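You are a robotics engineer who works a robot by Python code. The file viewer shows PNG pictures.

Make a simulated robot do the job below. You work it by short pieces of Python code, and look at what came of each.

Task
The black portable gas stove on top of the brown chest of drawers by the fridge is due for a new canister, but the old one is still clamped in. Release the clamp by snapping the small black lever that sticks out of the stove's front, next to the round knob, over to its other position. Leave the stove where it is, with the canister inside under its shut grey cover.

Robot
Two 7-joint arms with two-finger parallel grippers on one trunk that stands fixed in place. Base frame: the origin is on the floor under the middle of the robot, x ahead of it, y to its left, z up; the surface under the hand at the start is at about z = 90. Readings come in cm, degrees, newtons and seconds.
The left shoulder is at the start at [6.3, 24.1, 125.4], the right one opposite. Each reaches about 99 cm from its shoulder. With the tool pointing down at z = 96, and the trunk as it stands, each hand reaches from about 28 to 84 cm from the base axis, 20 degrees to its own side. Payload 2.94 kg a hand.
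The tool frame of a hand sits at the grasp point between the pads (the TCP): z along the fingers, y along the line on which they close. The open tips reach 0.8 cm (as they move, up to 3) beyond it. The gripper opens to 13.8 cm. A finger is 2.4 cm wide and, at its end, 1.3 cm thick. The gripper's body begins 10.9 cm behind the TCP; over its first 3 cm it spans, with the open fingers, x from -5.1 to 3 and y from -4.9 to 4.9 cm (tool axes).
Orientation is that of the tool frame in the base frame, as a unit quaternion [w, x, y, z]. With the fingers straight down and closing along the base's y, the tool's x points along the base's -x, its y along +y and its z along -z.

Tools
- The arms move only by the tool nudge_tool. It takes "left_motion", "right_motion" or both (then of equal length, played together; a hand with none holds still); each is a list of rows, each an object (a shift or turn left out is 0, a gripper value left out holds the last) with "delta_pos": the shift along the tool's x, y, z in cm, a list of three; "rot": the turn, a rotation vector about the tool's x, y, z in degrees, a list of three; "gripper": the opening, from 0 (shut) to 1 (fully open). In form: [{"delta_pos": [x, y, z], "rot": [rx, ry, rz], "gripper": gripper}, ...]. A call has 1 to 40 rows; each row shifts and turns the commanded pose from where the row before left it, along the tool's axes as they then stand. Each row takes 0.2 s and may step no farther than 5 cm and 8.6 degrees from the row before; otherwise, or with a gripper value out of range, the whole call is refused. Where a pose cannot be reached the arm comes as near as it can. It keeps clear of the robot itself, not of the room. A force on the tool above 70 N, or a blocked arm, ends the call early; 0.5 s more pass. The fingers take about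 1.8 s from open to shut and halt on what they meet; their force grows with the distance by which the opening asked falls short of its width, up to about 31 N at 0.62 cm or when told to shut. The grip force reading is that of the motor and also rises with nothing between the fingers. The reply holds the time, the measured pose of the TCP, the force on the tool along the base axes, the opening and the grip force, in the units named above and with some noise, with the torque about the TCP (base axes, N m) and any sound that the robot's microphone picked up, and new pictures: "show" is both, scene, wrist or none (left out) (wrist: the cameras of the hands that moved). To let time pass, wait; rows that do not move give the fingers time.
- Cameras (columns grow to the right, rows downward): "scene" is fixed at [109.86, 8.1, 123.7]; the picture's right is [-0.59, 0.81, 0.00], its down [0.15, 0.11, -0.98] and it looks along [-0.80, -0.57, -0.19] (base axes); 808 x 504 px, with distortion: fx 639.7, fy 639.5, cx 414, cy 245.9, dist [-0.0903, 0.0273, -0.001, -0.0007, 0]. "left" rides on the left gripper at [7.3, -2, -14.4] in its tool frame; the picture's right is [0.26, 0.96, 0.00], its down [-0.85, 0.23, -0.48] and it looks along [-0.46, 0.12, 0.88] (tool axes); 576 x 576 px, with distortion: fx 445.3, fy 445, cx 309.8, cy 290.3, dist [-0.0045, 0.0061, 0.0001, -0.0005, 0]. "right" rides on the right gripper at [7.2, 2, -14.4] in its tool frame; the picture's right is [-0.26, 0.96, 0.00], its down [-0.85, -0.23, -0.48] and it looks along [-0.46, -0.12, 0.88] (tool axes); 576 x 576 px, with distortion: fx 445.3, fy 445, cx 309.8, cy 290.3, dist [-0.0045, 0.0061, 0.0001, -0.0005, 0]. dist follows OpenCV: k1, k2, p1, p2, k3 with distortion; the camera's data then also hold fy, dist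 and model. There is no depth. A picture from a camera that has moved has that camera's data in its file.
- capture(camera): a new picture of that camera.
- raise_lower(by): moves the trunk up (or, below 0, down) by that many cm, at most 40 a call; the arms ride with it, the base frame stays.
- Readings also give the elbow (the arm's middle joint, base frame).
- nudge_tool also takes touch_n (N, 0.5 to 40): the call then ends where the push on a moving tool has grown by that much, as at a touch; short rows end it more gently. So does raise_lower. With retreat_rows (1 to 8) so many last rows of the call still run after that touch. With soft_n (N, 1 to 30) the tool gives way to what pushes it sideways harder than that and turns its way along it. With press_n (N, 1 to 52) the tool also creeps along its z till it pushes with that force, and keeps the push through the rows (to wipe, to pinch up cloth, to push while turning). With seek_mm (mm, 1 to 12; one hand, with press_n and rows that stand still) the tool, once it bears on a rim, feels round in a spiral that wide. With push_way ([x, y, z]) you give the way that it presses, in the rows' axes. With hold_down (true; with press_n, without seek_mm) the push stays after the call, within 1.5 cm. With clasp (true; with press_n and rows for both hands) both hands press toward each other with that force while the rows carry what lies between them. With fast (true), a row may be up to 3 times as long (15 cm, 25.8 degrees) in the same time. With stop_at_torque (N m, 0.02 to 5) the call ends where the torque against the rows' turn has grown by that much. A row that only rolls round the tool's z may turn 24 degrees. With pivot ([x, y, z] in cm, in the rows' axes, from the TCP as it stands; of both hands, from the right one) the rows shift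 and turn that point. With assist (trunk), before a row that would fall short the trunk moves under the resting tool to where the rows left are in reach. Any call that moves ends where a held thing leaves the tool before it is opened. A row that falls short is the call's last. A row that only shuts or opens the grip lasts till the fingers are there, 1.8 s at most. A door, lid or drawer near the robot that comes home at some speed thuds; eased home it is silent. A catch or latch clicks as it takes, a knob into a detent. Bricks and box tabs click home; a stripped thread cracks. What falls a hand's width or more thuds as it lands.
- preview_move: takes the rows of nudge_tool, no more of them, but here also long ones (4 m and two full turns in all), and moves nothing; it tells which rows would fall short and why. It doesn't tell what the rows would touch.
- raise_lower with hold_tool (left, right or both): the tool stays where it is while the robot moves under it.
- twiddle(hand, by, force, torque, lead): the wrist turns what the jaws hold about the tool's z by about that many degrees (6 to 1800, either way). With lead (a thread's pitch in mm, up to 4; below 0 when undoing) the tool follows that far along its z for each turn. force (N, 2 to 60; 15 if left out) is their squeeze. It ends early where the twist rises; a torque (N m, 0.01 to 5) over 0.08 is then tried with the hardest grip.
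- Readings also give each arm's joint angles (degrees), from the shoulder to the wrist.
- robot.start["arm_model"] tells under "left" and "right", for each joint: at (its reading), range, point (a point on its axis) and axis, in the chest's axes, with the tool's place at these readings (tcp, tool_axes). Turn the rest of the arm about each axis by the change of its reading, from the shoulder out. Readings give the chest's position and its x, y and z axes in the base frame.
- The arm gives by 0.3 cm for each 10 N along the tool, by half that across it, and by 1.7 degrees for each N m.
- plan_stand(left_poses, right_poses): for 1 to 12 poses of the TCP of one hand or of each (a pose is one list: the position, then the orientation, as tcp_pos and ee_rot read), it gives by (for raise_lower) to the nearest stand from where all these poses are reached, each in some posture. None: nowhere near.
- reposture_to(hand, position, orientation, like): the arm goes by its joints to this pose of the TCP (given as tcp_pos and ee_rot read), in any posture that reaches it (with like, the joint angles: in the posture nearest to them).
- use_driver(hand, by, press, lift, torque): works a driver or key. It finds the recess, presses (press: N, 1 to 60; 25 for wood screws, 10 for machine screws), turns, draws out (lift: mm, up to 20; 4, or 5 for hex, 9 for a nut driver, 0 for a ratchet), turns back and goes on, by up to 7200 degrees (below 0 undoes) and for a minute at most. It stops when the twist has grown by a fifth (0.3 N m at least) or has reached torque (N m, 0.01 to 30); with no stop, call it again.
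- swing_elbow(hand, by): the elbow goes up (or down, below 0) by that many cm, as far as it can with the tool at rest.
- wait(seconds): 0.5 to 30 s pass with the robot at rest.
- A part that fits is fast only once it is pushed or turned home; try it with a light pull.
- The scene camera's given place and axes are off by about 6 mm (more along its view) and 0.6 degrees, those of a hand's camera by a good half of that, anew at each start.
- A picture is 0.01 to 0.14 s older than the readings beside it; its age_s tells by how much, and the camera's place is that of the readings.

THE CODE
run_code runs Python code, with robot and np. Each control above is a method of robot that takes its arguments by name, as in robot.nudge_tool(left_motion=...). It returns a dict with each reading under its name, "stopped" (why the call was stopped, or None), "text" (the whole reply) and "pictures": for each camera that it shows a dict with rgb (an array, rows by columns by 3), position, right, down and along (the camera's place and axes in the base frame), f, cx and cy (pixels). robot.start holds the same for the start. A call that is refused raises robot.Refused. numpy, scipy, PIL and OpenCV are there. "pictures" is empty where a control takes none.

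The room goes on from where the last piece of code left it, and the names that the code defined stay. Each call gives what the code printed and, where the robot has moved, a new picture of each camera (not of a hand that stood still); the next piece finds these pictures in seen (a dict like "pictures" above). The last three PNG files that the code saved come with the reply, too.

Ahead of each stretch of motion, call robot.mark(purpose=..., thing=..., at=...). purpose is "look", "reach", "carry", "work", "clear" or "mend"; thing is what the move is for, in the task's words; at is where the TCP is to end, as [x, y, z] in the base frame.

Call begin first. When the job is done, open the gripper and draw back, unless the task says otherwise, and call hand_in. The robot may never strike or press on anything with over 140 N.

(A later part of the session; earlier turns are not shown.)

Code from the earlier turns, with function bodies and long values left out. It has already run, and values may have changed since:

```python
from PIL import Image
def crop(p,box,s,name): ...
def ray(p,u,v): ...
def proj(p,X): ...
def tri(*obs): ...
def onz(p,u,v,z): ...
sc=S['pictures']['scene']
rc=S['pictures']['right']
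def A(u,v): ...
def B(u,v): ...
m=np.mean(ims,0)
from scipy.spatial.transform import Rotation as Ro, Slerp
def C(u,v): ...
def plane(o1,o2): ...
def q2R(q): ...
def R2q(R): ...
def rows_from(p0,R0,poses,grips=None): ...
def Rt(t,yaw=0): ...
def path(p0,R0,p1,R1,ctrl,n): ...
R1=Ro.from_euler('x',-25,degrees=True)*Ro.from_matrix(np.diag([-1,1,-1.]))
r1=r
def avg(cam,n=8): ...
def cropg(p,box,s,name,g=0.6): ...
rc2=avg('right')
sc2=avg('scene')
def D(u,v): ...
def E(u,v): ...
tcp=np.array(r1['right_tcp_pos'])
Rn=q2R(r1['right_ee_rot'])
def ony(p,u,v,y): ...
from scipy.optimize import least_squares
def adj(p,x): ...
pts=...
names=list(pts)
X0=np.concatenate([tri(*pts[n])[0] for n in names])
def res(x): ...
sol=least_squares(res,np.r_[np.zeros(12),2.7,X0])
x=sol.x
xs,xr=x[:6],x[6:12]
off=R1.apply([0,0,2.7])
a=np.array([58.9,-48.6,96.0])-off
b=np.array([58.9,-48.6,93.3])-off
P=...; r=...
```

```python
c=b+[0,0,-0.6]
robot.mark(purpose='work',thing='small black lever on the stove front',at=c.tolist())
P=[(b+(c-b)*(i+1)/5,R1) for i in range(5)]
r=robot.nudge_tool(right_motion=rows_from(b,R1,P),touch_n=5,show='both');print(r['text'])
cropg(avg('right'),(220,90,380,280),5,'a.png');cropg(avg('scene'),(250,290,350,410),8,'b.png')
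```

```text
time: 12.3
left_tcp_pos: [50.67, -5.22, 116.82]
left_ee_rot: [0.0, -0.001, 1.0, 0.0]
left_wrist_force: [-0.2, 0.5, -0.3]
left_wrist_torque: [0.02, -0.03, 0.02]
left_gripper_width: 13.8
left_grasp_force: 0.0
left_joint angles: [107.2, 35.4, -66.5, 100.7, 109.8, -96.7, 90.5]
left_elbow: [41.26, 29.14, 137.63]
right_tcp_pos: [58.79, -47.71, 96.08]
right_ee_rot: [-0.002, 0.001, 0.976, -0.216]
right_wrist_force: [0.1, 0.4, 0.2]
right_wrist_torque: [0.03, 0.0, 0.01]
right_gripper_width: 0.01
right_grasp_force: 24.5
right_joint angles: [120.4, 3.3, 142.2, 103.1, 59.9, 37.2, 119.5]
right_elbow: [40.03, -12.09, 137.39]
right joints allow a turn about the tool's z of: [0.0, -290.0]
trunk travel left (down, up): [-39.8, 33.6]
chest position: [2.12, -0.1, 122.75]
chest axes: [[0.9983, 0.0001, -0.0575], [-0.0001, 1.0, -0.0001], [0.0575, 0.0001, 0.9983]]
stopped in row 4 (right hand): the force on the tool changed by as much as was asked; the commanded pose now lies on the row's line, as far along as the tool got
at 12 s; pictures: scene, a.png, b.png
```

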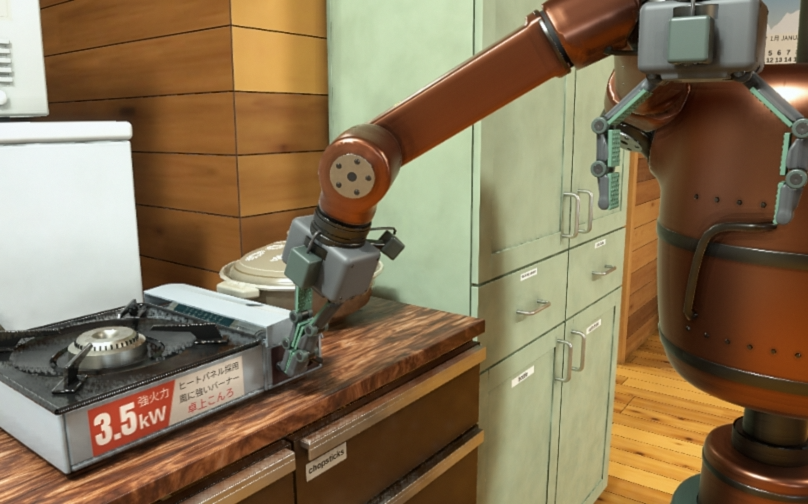

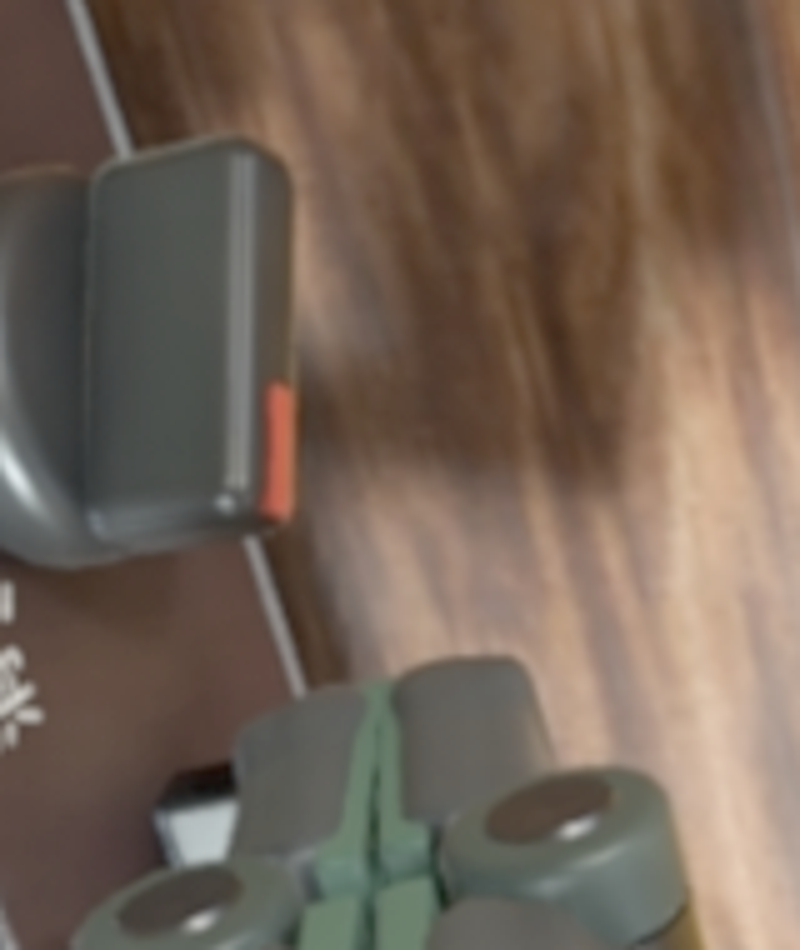

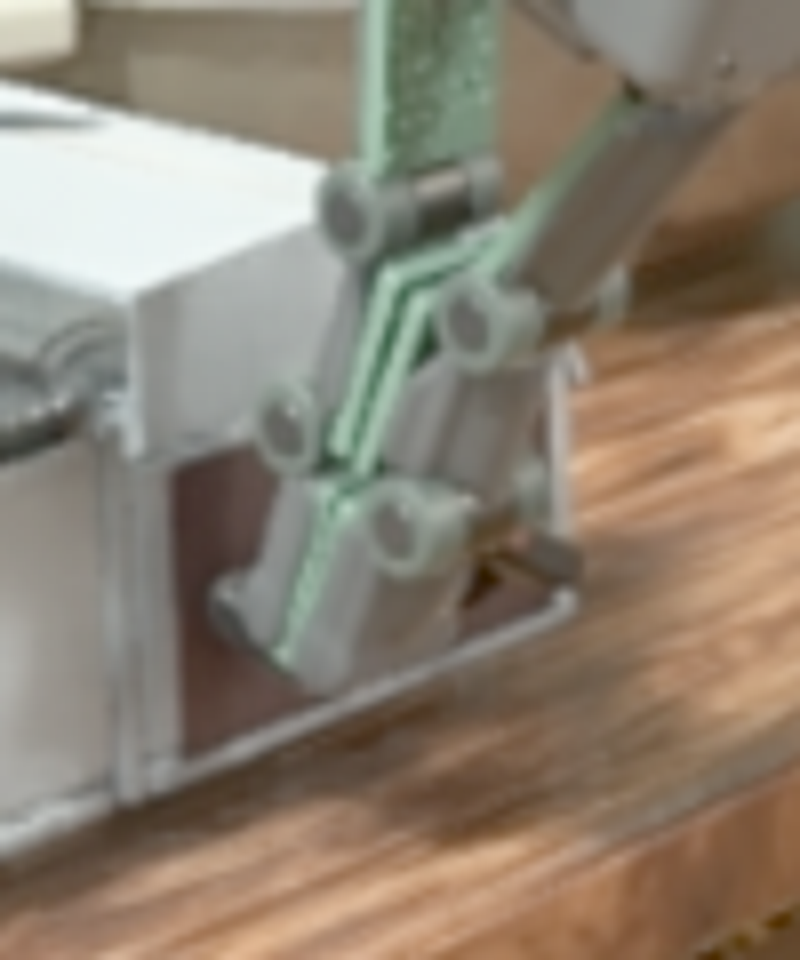

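```python
cur=np.array(r['right_tcp_pos'])
steps=[0.8,1.6,2.2,2.4,2.4,2.2,1.8,1.3,0.8,0.4]
gr=[0,0,0,0.12,0.26,0.4,0.55,0.7,0.85,1]
rows=[{'delta_pos':[0,0,-s],'gripper':g} for s,g in zip(steps,gr)]
pv=robot.preview_move(right_motion=rows);print(pv['text'])
if 'every row' in pv['text']:
    robot.mark(purpose='clear',thing='small black lever on the stove front',at=(cur+R1.apply([0,0,-sum(steps)])).tolist())
    r=robot.nudge_tool(right_motion=rows,show='both');print(r['text'])
    rc3=avg('right');sc3=avg('scene')
    cropg(rc3,(200,90,400,290),5,'a.png')
    w=np.hstack([sc2['rgb'][290:410,250:350],sc3['rgb'][290:410,250:350]])
    cropg({'rgb':w},(0,0,200,120),7,'b.png')
    Image.fromarray(np.clip(np.abs(sc3['rgb'].astype(float)-m)*3,0,255).astype(np.uint8)).save('c.png')
```

```text
right hand would fall short: row 3, 4, 5, 6, 7, 8, 9, 10 (row 3: the arm would meet the other arm; short by 1.8 cm and 0.0 degrees; another posture of the arm reaches the last pose; with assist the robot looks for a place from which the rows are in reach)
at 12 s; pictures: scene
```

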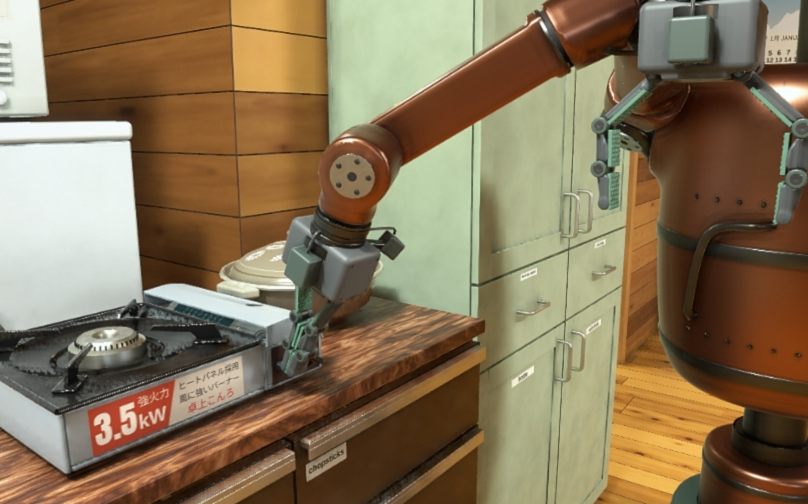

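```python
cands={}
for name,(pe,t,ct) in {'a':([57,-47,112],10,[58.8,-47,104]),'b':([54,-48,114],12,[58.8,-46.5,106]),'c':([57,-47,112],0,[58.8,-47,104]),'d':([58.8,-47.2,111],25,[58.8,-47.2,104])}.items():
    Re=Ro.from_euler('x',-t,degrees=True)*Ro.from_matrix(np.diag([-1,1,-1.]))
    P=path(cur,R1,np.array(pe,float),Re,ct,11)
    g=[0,0,0,0,0.1,0.25,0.4,0.55,0.7,0.85,1]
    cands[name]=(rows_from(cur,R1,P,g),pe,P)
    print(name,robot.preview_move(right_motion=cands[name][0])['text'])
for p,Rr in cands['a'][2]:print((p+Rr.apply([0,0,2.7])).round(1),(p+Rr.apply([0,-2.4,-0.5])).round(1))
```

```text
a every row is in reach
b every row is in reach
c every row is in reach
d right hand would fall short: row 4, 5, 6, 7, 8, 9, 10, 11 (row 4: the arm would meet the other arm; short by 1.0 cm and 0.0 degrees; another posture of the arm reaches the last pose; with assist the robot looks for a place from which the rows are in reach)
[ 58.8 -48.7  94.5] [ 58.8 -49.6  98.4]
[ 58.8 -48.6  95.7] [ 58.8 -49.5  99.6]
[ 58.7 -48.4  97.2] [ 58.7 -49.5 101. ]
[ 58.6 -48.2  98.8] [ 58.6 -49.4 102.6]
[ 58.4 -48.1 100.6] [ 58.4 -49.3 104.3]
[ 58.2 -47.9 102.3] [ 58.2 -49.3 106.1]
[ 58.  -47.8 104.1] [ 58.  -49.3 107.8]
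[ 57.7 -47.7 105.7] [ 57.7 -49.3 109.4]
[ 57.5 -47.6 107.2] [ 57.5 -49.3 110.8]
[ 57.2 -47.5 108.4] [ 57.2 -49.3 112. ]
[ 57.  -47.5 109.3] [ 57.  -49.3 112.9]
at 12 s; pictures: scene
```

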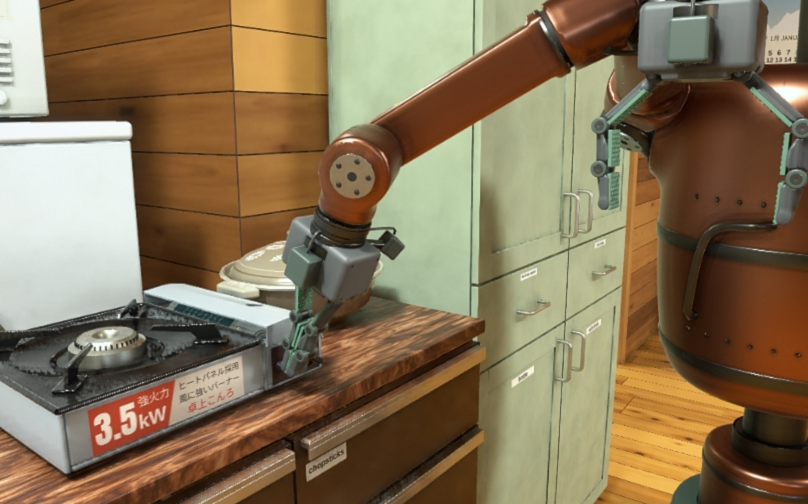

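```python
rows,pe,_=cands['b']
robot.mark(purpose='clear',thing='small black lever on the stove front',at=pe)
r=robot.nudge_tool(right_motion=rows,show='both');print(r['text'])
rc3=avg('right');sc3=avg('scene')
cropg(rc3,(200,130,400,330),5,'a.png')
w=np.hstack([sc2['rgb'][290:410,250:350],sc3['rgb'][290:410,250:350]])
cropg({'rgb':w},(0,0,200,120),7,'b.png')
Image.fromarray(np.clip(np.abs(sc3['rgb'].astype(float)-m)*3,0,255).astype(np.uint8)).save('c.png')
```

```text
time: 15.4
left_tcp_pos: [50.79, -5.27, 116.65]
left_ee_rot: [0.0, 0.0, 1.0, 0.0]
left_wrist_force: [-0.1, 0.7, 0.4]
left_wrist_torque: [-0.01, -0.02, 0.01]
left_gripper_width: 13.8
left_grasp_force: 0.1
left_joint angles: [107.3, 35.4, -66.5, 100.7, 109.8, -96.8, 90.5]
left_elbow: [41.26, 29.14, 137.63]
right_tcp_pos: [54.11, -48.03, 113.92]
right_ee_rot: [0.001, -0.003, 0.995, -0.103]
right_wrist_force: [-0.3, 0.7, 0.0]
right_wrist_torque: [-0.02, 0.0, 0.0]
right_gripper_width: 13.74
right_grasp_force: 0.5
right_joint angles: [135.6, 9.5, 128.1, 104.9, 51.6, 62.0, 109.7]
right_elbow: [34.53, -13.81, 147.8]
right joints allow a turn about the tool's z of: [40.0, -300.0]
trunk travel left (down, up): [-39.8, 33.6]
chest position: [2.18, 0.02, 122.74]
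chest axes: [[0.9983, 0.0, -0.0581], [0.0, 1.0, 0.0], [0.0581, 0.0, 0.9983]]
at 15 s; pictures: scene, right, a.png, b.png, c.png
```

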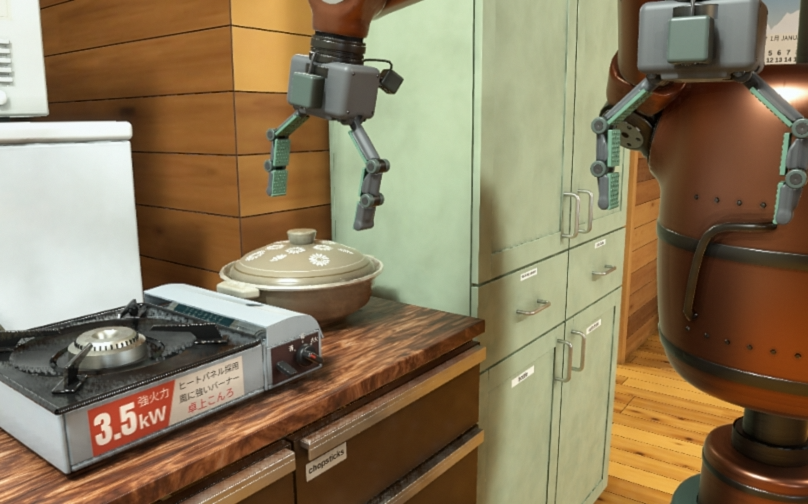

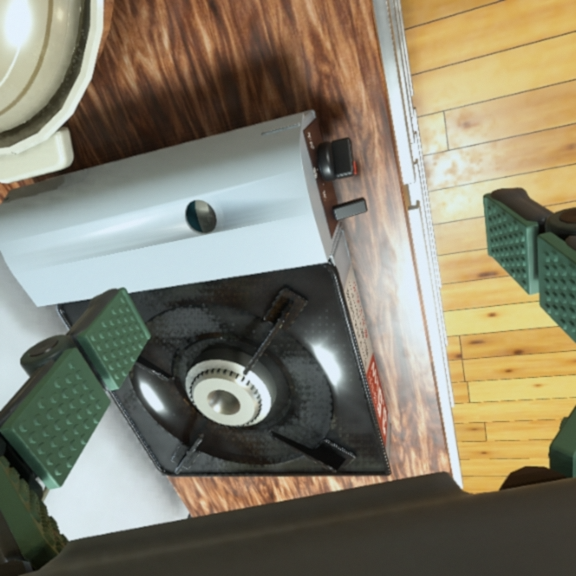

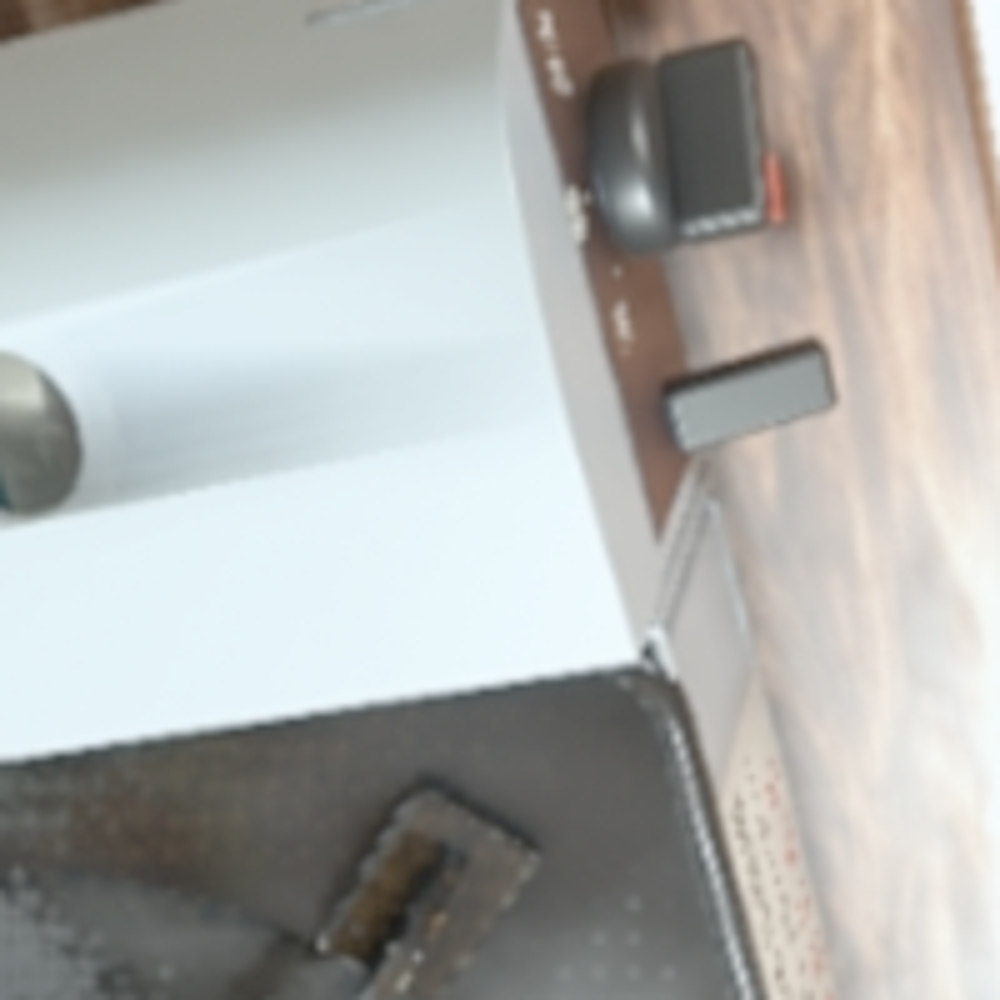

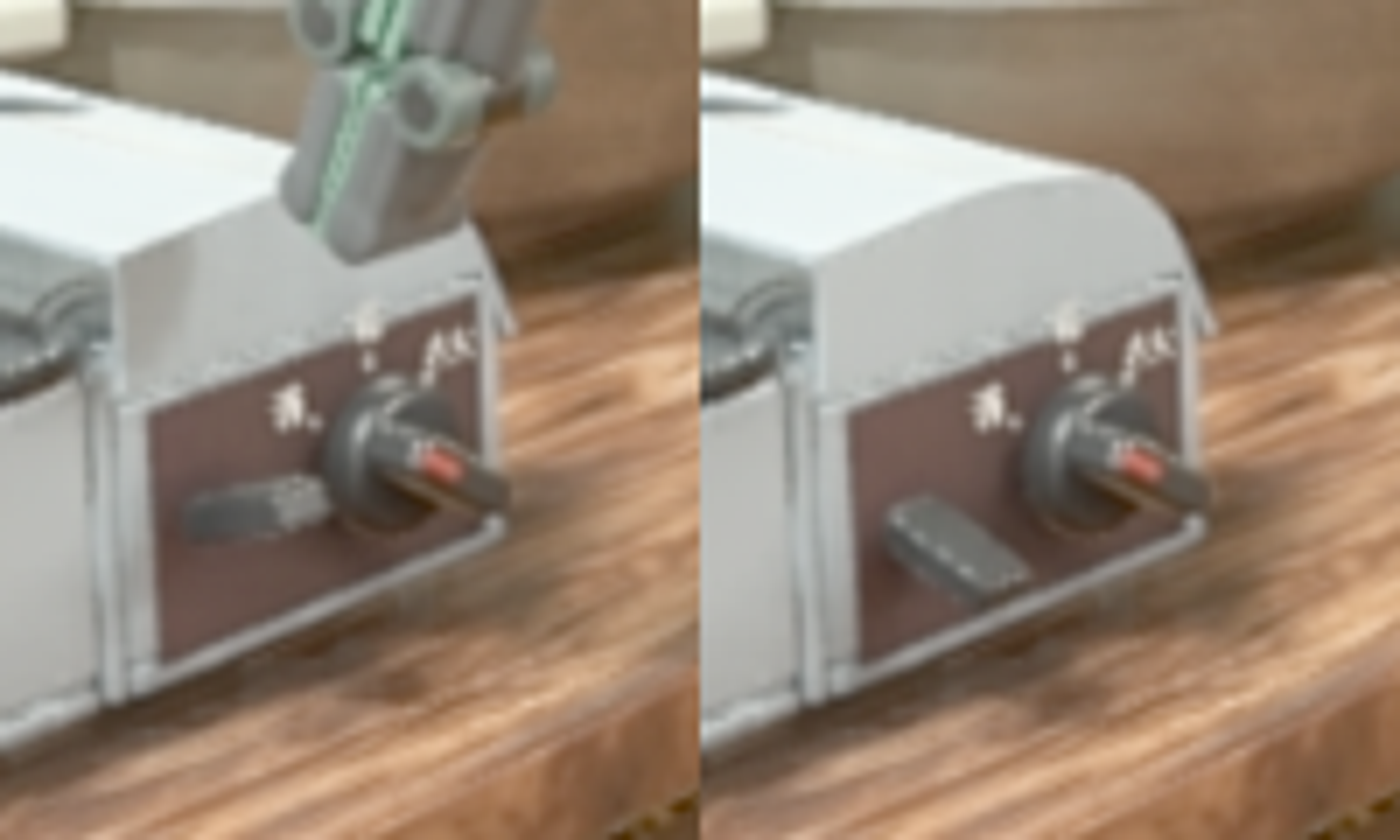

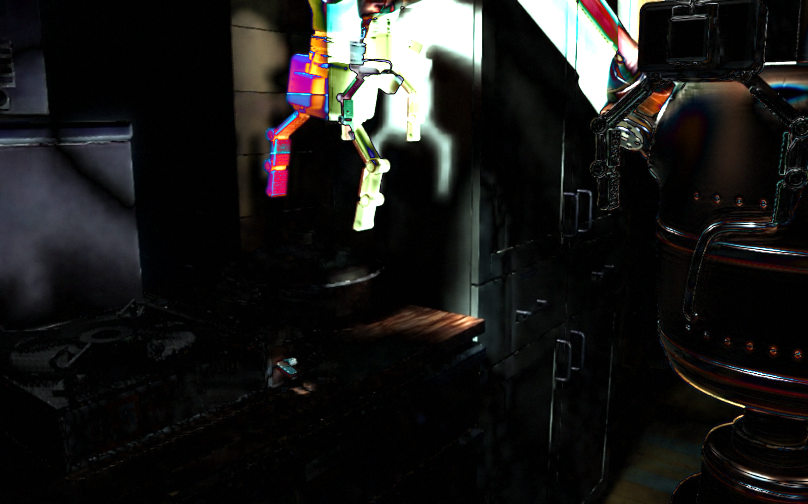

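Request:
hand_in()

```text
Handed in.
```

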